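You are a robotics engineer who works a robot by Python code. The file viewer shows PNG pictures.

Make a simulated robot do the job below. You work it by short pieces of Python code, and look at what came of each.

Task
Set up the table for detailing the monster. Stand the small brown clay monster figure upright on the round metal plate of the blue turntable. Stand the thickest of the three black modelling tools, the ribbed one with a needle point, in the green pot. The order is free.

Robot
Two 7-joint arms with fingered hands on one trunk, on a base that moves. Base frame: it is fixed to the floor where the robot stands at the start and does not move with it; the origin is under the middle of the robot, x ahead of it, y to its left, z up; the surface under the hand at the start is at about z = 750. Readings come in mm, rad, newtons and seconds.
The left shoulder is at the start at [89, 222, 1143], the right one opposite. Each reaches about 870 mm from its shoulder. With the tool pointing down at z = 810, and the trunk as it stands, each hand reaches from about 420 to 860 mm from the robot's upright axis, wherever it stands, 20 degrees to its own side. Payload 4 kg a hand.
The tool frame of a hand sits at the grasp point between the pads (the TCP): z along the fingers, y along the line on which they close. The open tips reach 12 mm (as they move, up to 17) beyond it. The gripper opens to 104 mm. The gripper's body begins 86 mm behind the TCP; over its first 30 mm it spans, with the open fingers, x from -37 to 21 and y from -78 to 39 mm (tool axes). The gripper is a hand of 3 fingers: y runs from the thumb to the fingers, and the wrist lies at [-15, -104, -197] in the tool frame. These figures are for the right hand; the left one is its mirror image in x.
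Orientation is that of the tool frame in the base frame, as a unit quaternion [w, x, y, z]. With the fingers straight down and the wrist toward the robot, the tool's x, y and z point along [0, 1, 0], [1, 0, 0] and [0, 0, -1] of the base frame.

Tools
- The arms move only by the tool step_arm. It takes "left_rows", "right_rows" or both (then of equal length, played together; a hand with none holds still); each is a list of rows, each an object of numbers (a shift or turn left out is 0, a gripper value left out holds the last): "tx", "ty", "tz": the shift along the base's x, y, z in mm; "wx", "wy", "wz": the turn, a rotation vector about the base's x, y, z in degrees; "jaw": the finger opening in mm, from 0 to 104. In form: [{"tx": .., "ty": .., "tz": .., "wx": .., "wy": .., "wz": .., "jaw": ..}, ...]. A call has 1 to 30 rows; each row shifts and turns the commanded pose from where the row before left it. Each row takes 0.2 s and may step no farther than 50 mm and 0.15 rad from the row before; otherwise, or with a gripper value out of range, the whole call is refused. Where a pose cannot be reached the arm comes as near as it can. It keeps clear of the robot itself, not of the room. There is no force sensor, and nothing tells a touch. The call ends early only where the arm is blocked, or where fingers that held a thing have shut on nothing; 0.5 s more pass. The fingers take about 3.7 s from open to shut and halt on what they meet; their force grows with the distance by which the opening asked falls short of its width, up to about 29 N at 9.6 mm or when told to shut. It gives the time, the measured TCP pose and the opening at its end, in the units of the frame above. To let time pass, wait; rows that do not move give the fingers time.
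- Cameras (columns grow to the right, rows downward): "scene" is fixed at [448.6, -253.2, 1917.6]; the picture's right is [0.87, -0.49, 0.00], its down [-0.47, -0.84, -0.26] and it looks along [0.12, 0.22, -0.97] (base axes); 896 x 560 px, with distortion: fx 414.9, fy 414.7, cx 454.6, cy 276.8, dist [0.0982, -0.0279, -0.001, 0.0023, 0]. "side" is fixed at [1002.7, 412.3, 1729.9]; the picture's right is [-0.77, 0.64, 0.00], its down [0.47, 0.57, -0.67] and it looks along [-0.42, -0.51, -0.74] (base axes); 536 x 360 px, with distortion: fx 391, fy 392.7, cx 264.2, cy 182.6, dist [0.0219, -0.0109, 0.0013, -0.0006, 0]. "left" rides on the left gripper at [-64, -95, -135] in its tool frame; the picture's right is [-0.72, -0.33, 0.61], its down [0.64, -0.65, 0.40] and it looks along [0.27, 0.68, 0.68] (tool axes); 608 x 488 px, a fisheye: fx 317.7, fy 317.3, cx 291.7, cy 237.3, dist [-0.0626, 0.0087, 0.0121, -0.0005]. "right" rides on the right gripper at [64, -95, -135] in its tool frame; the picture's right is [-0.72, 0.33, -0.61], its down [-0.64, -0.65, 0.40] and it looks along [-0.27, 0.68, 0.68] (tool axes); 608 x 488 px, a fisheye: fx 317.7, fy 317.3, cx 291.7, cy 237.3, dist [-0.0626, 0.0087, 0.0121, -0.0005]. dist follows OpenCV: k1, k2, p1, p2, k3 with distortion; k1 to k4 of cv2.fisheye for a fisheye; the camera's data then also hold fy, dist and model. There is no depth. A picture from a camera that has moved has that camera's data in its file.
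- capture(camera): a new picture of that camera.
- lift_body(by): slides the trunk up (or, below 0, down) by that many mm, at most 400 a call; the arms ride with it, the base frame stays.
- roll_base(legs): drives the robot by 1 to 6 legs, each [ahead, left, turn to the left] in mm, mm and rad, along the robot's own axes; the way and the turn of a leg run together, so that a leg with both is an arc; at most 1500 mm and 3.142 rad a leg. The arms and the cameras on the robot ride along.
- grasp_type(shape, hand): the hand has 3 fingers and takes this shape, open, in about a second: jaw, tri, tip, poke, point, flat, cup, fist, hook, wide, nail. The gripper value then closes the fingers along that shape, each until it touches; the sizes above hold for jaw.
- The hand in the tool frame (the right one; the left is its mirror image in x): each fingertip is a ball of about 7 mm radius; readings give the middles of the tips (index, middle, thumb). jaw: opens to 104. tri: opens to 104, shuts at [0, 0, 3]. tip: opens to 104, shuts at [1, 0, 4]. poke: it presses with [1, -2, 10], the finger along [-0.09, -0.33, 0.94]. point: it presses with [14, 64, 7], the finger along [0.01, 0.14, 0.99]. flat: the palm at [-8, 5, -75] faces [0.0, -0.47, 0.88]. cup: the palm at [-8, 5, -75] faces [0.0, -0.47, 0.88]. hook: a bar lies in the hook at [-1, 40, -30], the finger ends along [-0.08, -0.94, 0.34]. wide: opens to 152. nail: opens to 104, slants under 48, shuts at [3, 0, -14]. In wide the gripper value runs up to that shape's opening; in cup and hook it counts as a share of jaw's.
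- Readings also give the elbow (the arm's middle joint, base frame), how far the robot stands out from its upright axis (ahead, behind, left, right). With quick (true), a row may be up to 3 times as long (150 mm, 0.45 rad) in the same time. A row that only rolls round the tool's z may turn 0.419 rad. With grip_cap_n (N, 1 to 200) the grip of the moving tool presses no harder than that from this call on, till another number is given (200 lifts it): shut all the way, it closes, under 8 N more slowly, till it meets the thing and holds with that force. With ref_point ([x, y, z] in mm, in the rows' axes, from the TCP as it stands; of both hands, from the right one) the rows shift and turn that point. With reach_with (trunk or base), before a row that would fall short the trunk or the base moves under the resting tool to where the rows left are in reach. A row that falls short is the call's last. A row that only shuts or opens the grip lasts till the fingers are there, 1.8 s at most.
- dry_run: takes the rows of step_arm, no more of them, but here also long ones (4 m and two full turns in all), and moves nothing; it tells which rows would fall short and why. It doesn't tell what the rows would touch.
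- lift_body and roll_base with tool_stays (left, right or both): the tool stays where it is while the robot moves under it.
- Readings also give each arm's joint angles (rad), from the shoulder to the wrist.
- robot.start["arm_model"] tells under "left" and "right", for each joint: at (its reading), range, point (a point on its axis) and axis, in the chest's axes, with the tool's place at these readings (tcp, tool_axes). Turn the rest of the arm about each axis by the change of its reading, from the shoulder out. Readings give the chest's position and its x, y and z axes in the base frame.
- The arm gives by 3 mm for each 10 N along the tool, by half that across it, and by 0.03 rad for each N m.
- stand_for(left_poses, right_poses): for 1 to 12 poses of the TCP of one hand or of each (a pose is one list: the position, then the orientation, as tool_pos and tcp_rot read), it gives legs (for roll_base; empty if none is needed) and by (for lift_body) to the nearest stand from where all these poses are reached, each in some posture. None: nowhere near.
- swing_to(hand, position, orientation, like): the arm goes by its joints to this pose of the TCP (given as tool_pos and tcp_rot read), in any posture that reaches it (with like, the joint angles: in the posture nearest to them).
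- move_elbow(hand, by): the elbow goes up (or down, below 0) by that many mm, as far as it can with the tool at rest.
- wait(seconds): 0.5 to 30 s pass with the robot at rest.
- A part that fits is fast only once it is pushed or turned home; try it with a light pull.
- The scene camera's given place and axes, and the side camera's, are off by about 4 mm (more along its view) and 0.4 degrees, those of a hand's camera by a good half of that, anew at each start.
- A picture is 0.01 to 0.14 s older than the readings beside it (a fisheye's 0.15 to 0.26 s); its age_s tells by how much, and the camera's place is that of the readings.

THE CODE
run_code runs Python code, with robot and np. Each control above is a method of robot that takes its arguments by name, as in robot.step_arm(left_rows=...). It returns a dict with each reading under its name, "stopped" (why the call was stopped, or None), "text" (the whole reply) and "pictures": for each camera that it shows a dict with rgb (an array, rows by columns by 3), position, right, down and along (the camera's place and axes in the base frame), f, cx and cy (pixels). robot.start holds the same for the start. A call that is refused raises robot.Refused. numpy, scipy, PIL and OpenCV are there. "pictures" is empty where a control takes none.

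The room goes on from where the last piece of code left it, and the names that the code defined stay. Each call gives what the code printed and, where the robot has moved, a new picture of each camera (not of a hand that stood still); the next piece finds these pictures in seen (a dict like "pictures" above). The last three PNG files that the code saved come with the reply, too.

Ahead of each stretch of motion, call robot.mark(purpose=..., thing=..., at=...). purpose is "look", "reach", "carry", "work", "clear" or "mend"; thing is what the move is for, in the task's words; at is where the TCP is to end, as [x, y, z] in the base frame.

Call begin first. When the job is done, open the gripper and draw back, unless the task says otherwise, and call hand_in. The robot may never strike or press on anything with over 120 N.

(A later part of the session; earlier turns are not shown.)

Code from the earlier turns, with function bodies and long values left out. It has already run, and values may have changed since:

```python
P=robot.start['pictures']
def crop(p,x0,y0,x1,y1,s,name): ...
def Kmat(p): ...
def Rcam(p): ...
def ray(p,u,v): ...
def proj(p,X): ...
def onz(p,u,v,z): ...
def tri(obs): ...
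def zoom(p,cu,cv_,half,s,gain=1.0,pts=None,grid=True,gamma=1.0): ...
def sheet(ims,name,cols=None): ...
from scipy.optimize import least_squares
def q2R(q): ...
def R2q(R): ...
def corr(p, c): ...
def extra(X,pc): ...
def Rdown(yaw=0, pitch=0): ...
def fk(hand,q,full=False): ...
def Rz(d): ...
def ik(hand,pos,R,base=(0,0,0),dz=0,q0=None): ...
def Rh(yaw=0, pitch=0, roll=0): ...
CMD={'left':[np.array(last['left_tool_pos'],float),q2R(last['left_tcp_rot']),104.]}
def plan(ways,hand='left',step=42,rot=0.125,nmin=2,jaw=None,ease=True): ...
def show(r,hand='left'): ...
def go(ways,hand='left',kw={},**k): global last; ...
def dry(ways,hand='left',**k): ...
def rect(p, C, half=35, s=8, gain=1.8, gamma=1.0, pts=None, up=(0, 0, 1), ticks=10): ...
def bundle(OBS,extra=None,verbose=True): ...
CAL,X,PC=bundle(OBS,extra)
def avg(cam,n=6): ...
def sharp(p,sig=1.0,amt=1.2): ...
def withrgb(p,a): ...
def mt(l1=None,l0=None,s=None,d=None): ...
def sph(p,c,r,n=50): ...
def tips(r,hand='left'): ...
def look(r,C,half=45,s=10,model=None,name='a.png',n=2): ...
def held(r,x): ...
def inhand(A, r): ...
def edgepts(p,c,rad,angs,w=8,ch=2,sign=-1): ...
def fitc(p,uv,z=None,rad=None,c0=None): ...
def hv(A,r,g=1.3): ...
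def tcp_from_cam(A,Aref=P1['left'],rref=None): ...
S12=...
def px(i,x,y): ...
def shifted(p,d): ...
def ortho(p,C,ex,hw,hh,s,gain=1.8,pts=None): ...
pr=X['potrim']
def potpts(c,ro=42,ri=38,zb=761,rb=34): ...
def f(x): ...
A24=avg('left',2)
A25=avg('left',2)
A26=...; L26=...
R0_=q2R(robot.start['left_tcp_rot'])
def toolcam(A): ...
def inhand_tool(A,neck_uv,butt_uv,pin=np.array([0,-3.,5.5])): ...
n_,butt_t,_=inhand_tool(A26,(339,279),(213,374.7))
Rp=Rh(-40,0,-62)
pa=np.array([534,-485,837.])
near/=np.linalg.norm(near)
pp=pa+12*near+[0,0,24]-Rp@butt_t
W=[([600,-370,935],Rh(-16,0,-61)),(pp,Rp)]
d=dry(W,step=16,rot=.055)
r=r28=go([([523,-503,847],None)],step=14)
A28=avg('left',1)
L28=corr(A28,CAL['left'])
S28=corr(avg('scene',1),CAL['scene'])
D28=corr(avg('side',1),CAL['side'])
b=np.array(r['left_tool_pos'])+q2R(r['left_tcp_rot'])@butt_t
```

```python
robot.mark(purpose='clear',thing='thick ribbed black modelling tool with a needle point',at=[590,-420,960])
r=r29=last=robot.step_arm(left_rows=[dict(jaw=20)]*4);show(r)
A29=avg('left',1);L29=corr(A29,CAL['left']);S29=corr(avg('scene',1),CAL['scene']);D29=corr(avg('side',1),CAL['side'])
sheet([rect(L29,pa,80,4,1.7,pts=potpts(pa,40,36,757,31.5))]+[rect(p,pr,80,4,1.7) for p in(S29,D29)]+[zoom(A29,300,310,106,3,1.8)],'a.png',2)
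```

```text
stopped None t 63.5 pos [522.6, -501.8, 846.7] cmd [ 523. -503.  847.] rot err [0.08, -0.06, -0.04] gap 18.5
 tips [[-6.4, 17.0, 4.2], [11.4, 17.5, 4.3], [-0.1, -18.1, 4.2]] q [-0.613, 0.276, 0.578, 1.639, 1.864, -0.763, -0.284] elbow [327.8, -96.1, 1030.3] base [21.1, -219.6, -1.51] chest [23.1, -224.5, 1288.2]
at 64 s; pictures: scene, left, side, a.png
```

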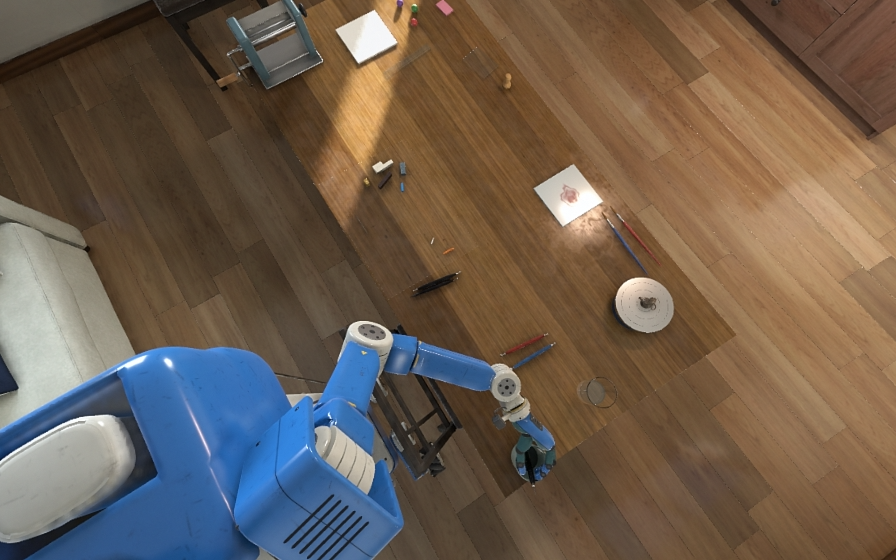

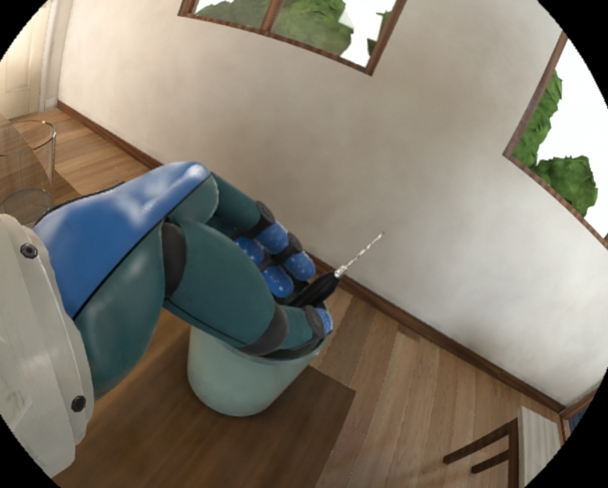

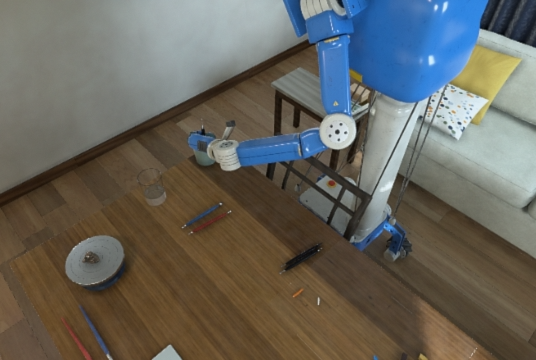

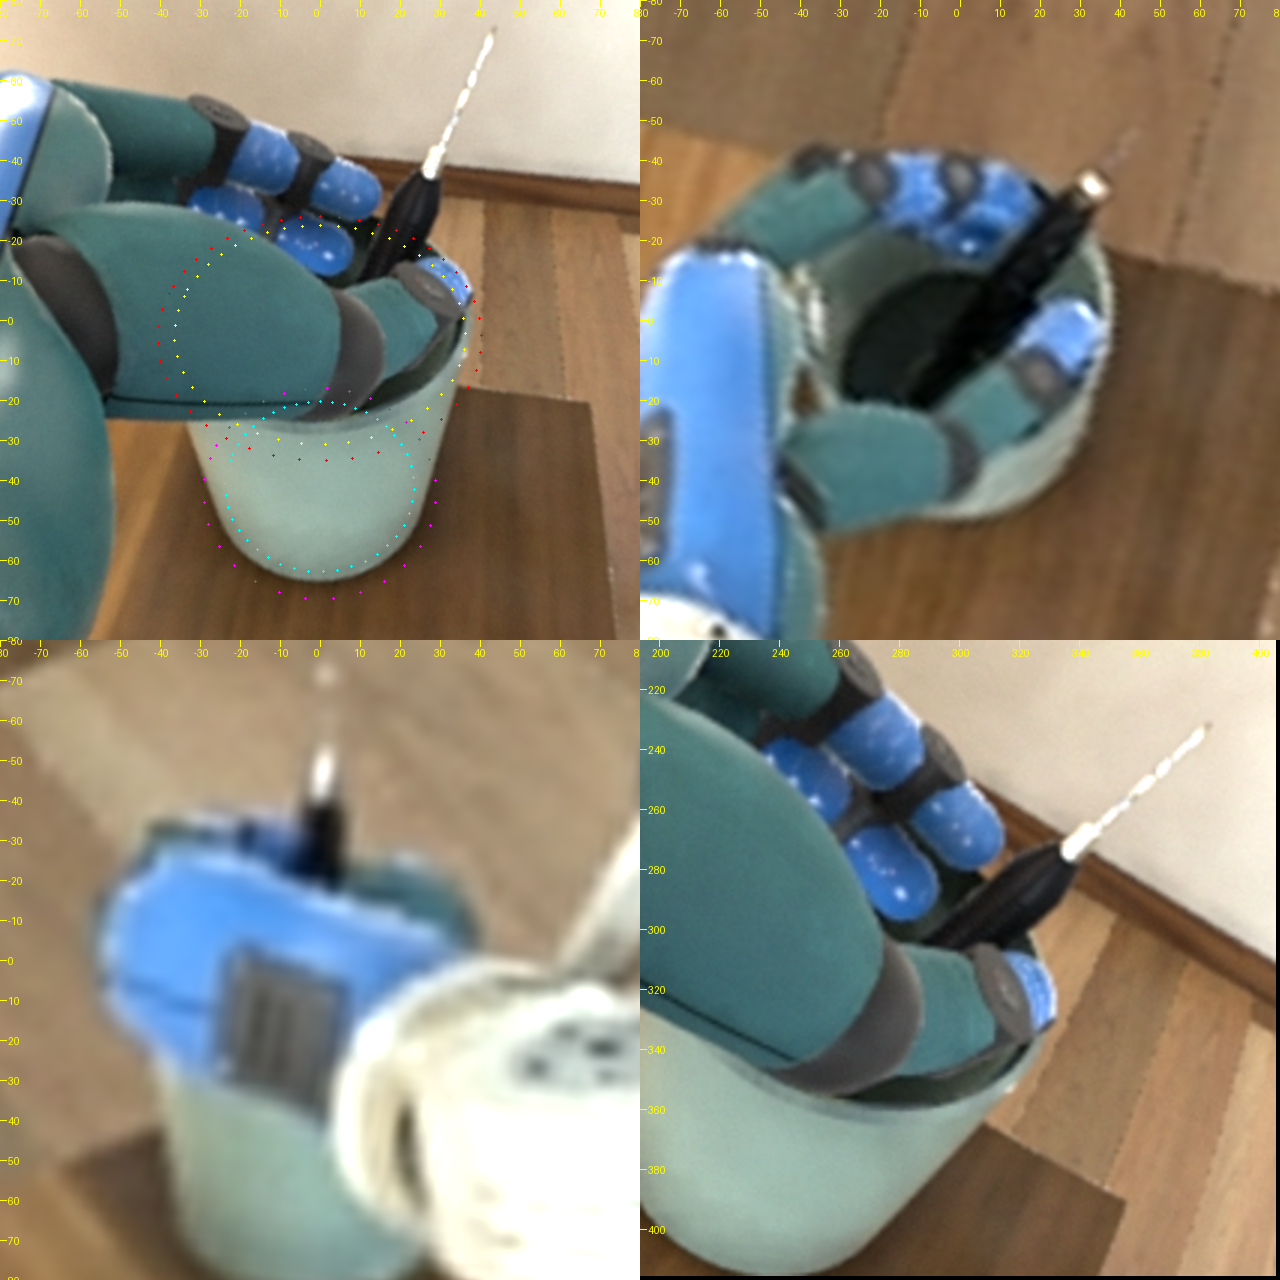

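```python
robot.mark(purpose='clear',thing='thick ribbed black modelling tool with a needle point',at=[583,-412,975])
rows=[dict(tx=-1.2,ty=1,tz=2),dict(tx=-1.2,ty=1,tz=3),dict(tx=-.6,ty=1,tz=4),dict(tx=0,ty=1,tz=6),dict(tx=3,ty=4,tz=9),
      dict(tx=9,ty=12,tz=16),dict(tx=16,ty=22,tz=26,jaw=60),dict(tx=18,ty=25,tz=31),dict(tx=12,ty=17,tz=22),dict(tx=5,ty=7,tz=9)]
r=r30=last=robot.step_arm(left_rows=rows,grip_cap_n=8)
CMD['left'][0]=CMD['left'][0]+[sum(q.get(k,0) for q in rows) for k in('tx','ty','tz')];show(r)
L30=corr(avg('left',2),CAL['left']);S30=corr(avg('scene',2),CAL['scene']);D30=corr(avg('side',2),CAL['side'])
sheet([rect(L30,pa,80,4,1.7,pts=potpts(pa,40,36,757,31.5))]+[rect(p,pr,80,4,1.7,pts=potpts(pr,40,36,761,31.5)) for p in(S30,D30)]+[rect(sharp(L26),[1007,-307,828],40,8,1.5)],'a.png',2)
```

```text
stopped None t 66.0 pos [583.3, -409.8, 974.6] cmd [ 583. -412.  975.] rot err [0.29, -0.13, -0.03] gap 58.2
 tips [[-5.8, 36.9, 4.0], [11.1, 36.9, 5.0], [-0.2, -38.4, 2.9]] q [-0.86, 0.408, 0.826, 1.799, 2.046, -0.923, -0.12] elbow [354.3, -28.9, 1103.7] base [21.1, -219.6, -1.51] chest [23.5, -224.9, 1289.6]
at 66 s; pictures: scene, left, side, a.png
```

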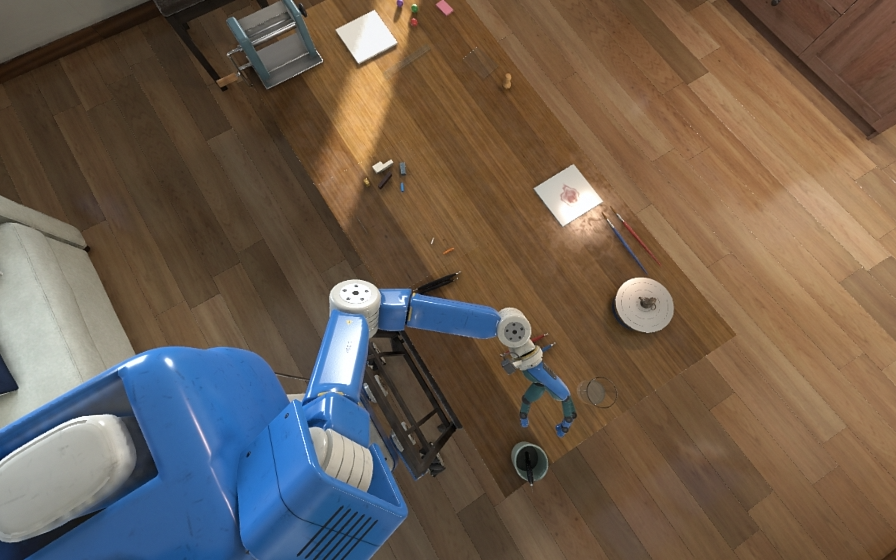

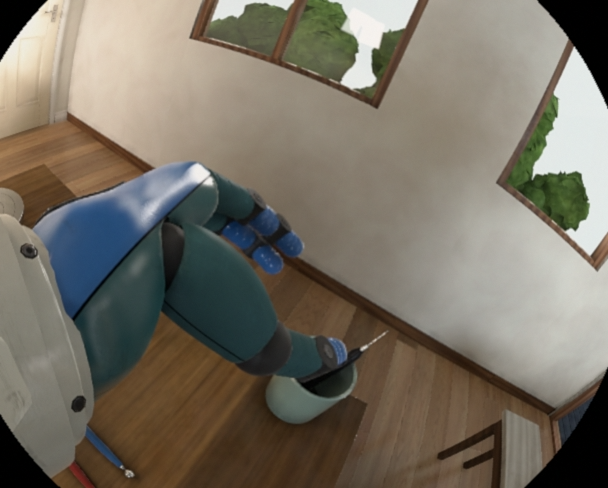

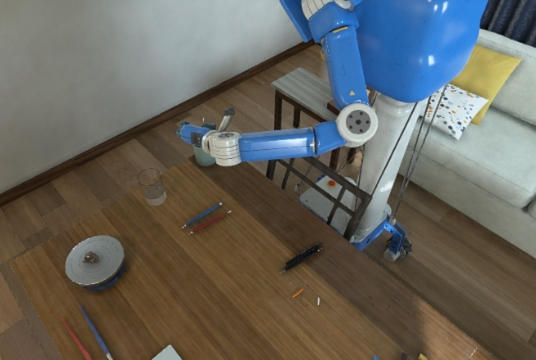

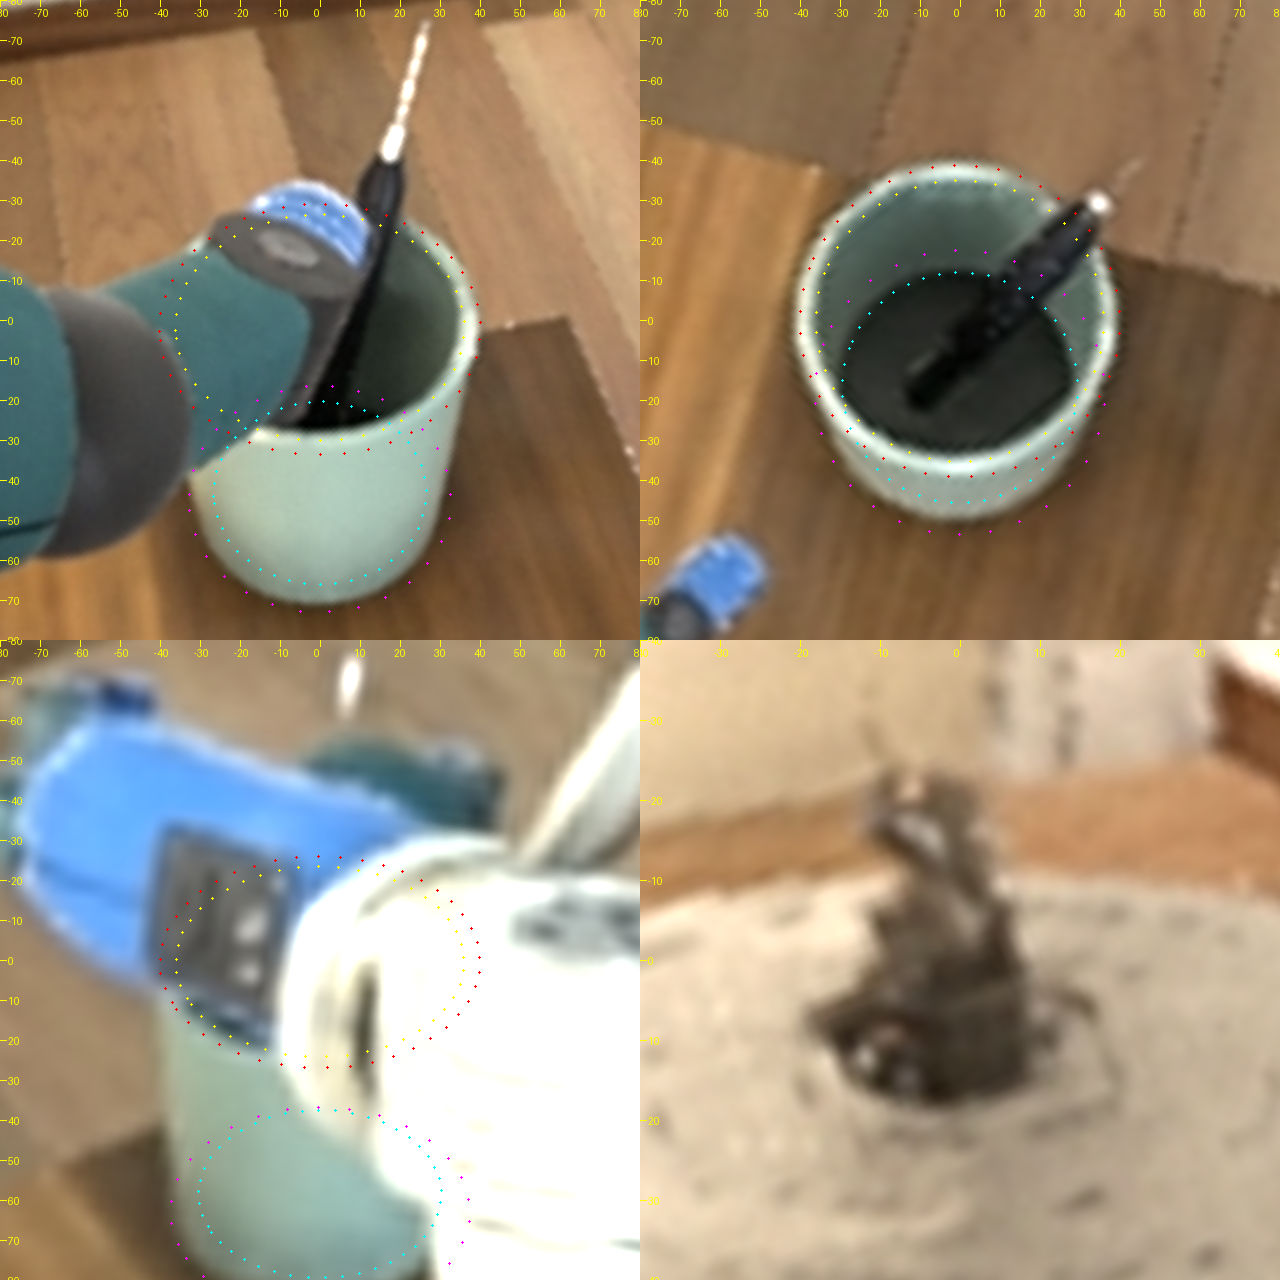

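```python
robot.wait(seconds=2)
S31=corr(avg('scene',2),CAL['scene']);D31=corr(avg('side',2),CAL['side'])
sheet([zoom(p,520,300,210,2,1.4,grid=False) for p in(P['scene'],S31)],'a.png')
sheet([rect(S31,pr,60,4,1.7),rect(sharp(S12),[1005,-304,825],40,6,1.2),rect(sharp(S31),[1005,-304,825],40,6,1.2),zoom(P['side'],320,185,60,4,1.5),zoom(D31,320,185,60,4,1.5),rect(sharp(D31),[1005,-304,825],40,6,1.4)],'b.png',3)
```

```text
at 68 s; pictures: scene, side, a.png, b.png
```

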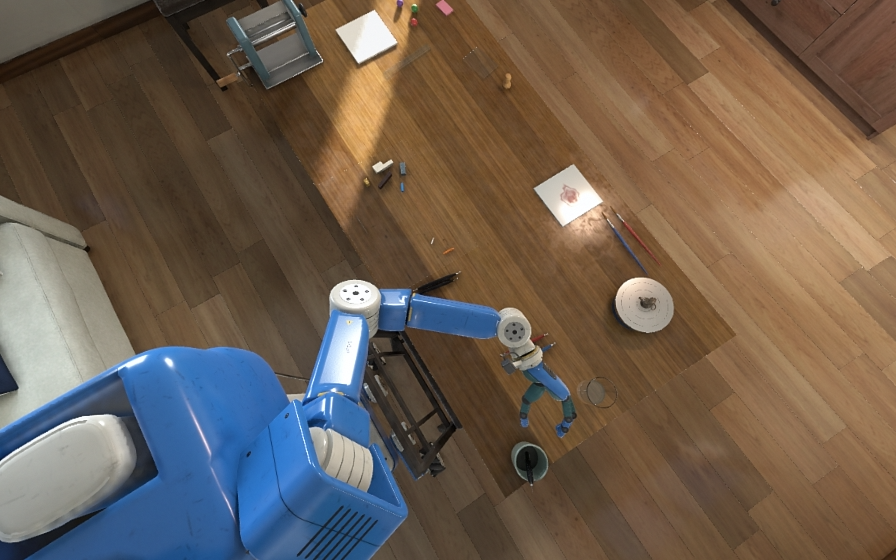

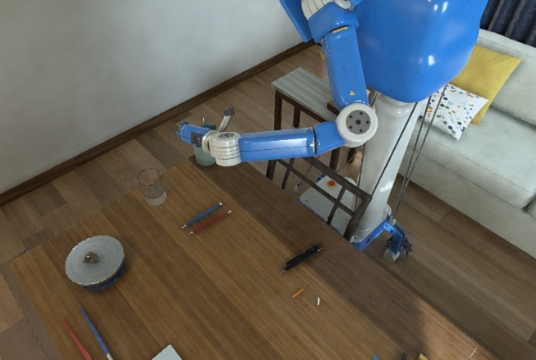

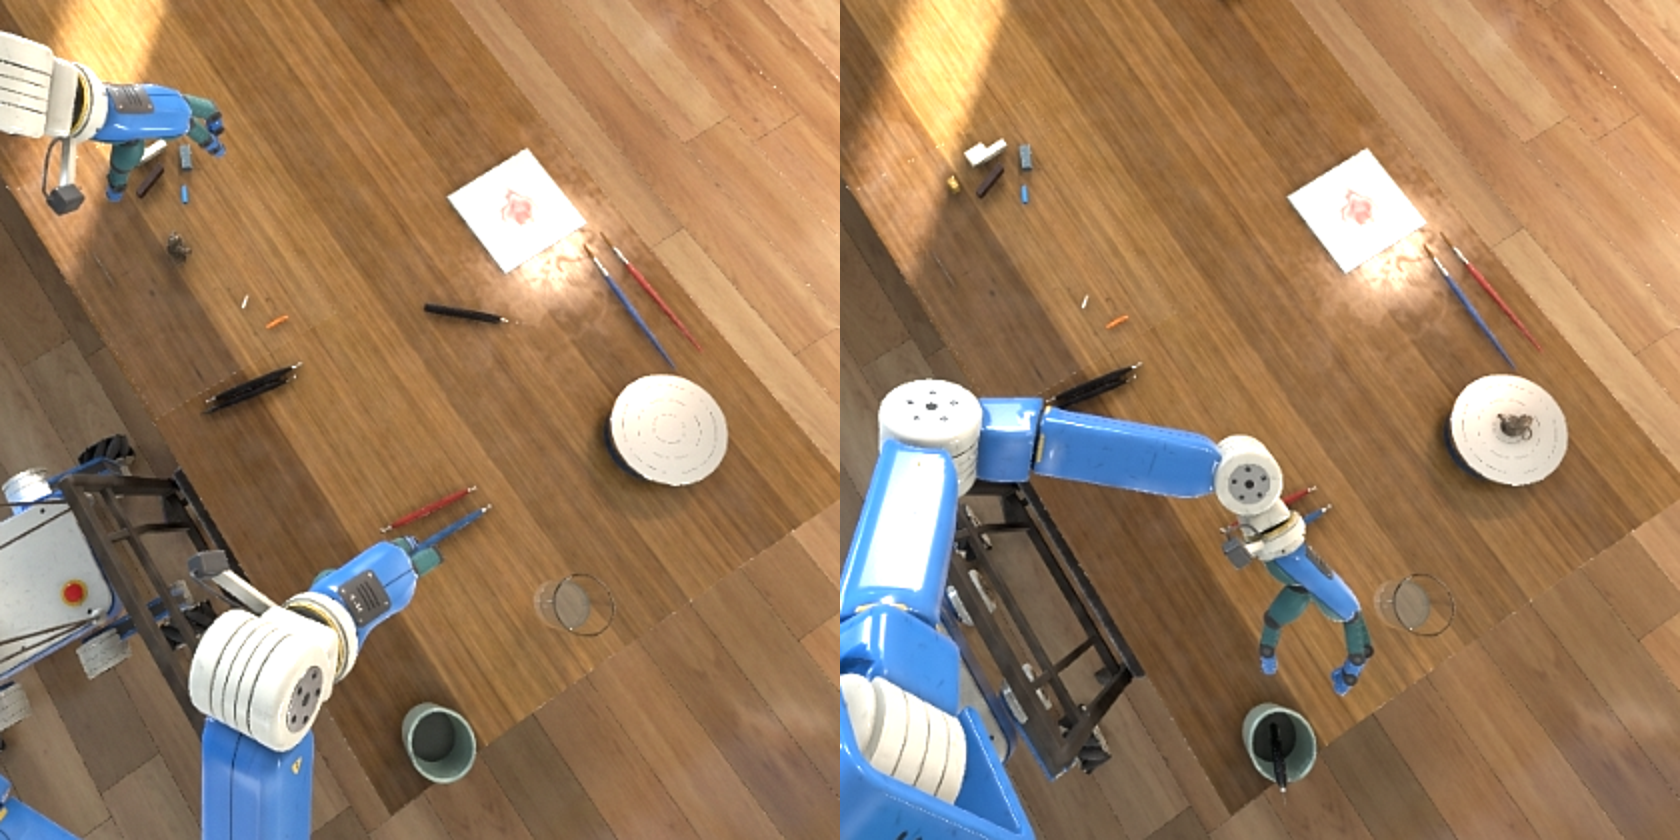

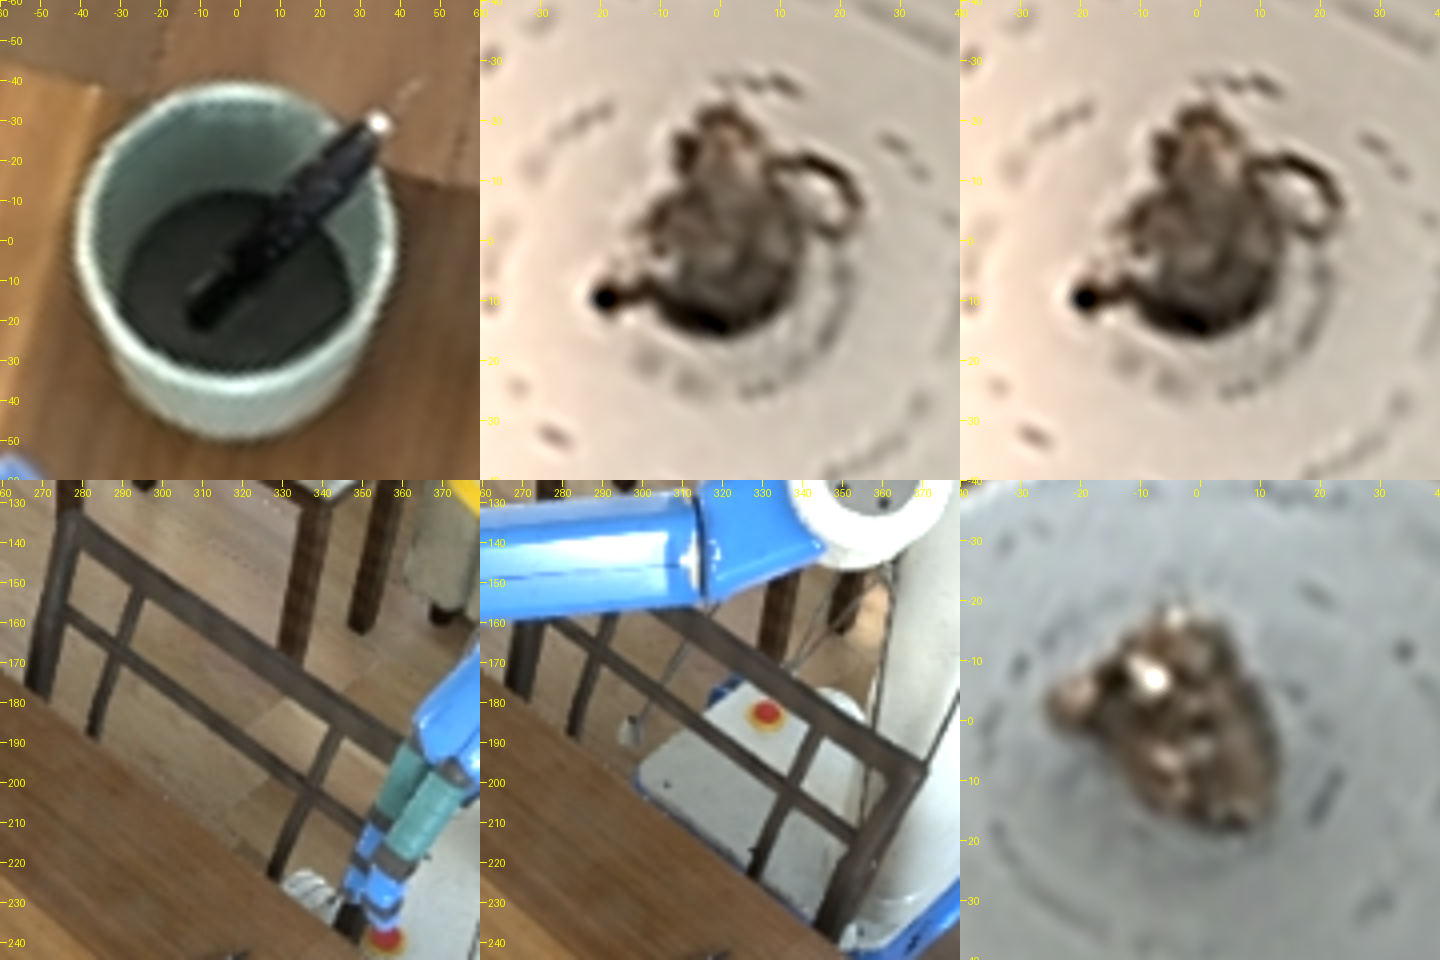

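Request:
hand_in()

```text
Handed in.
```

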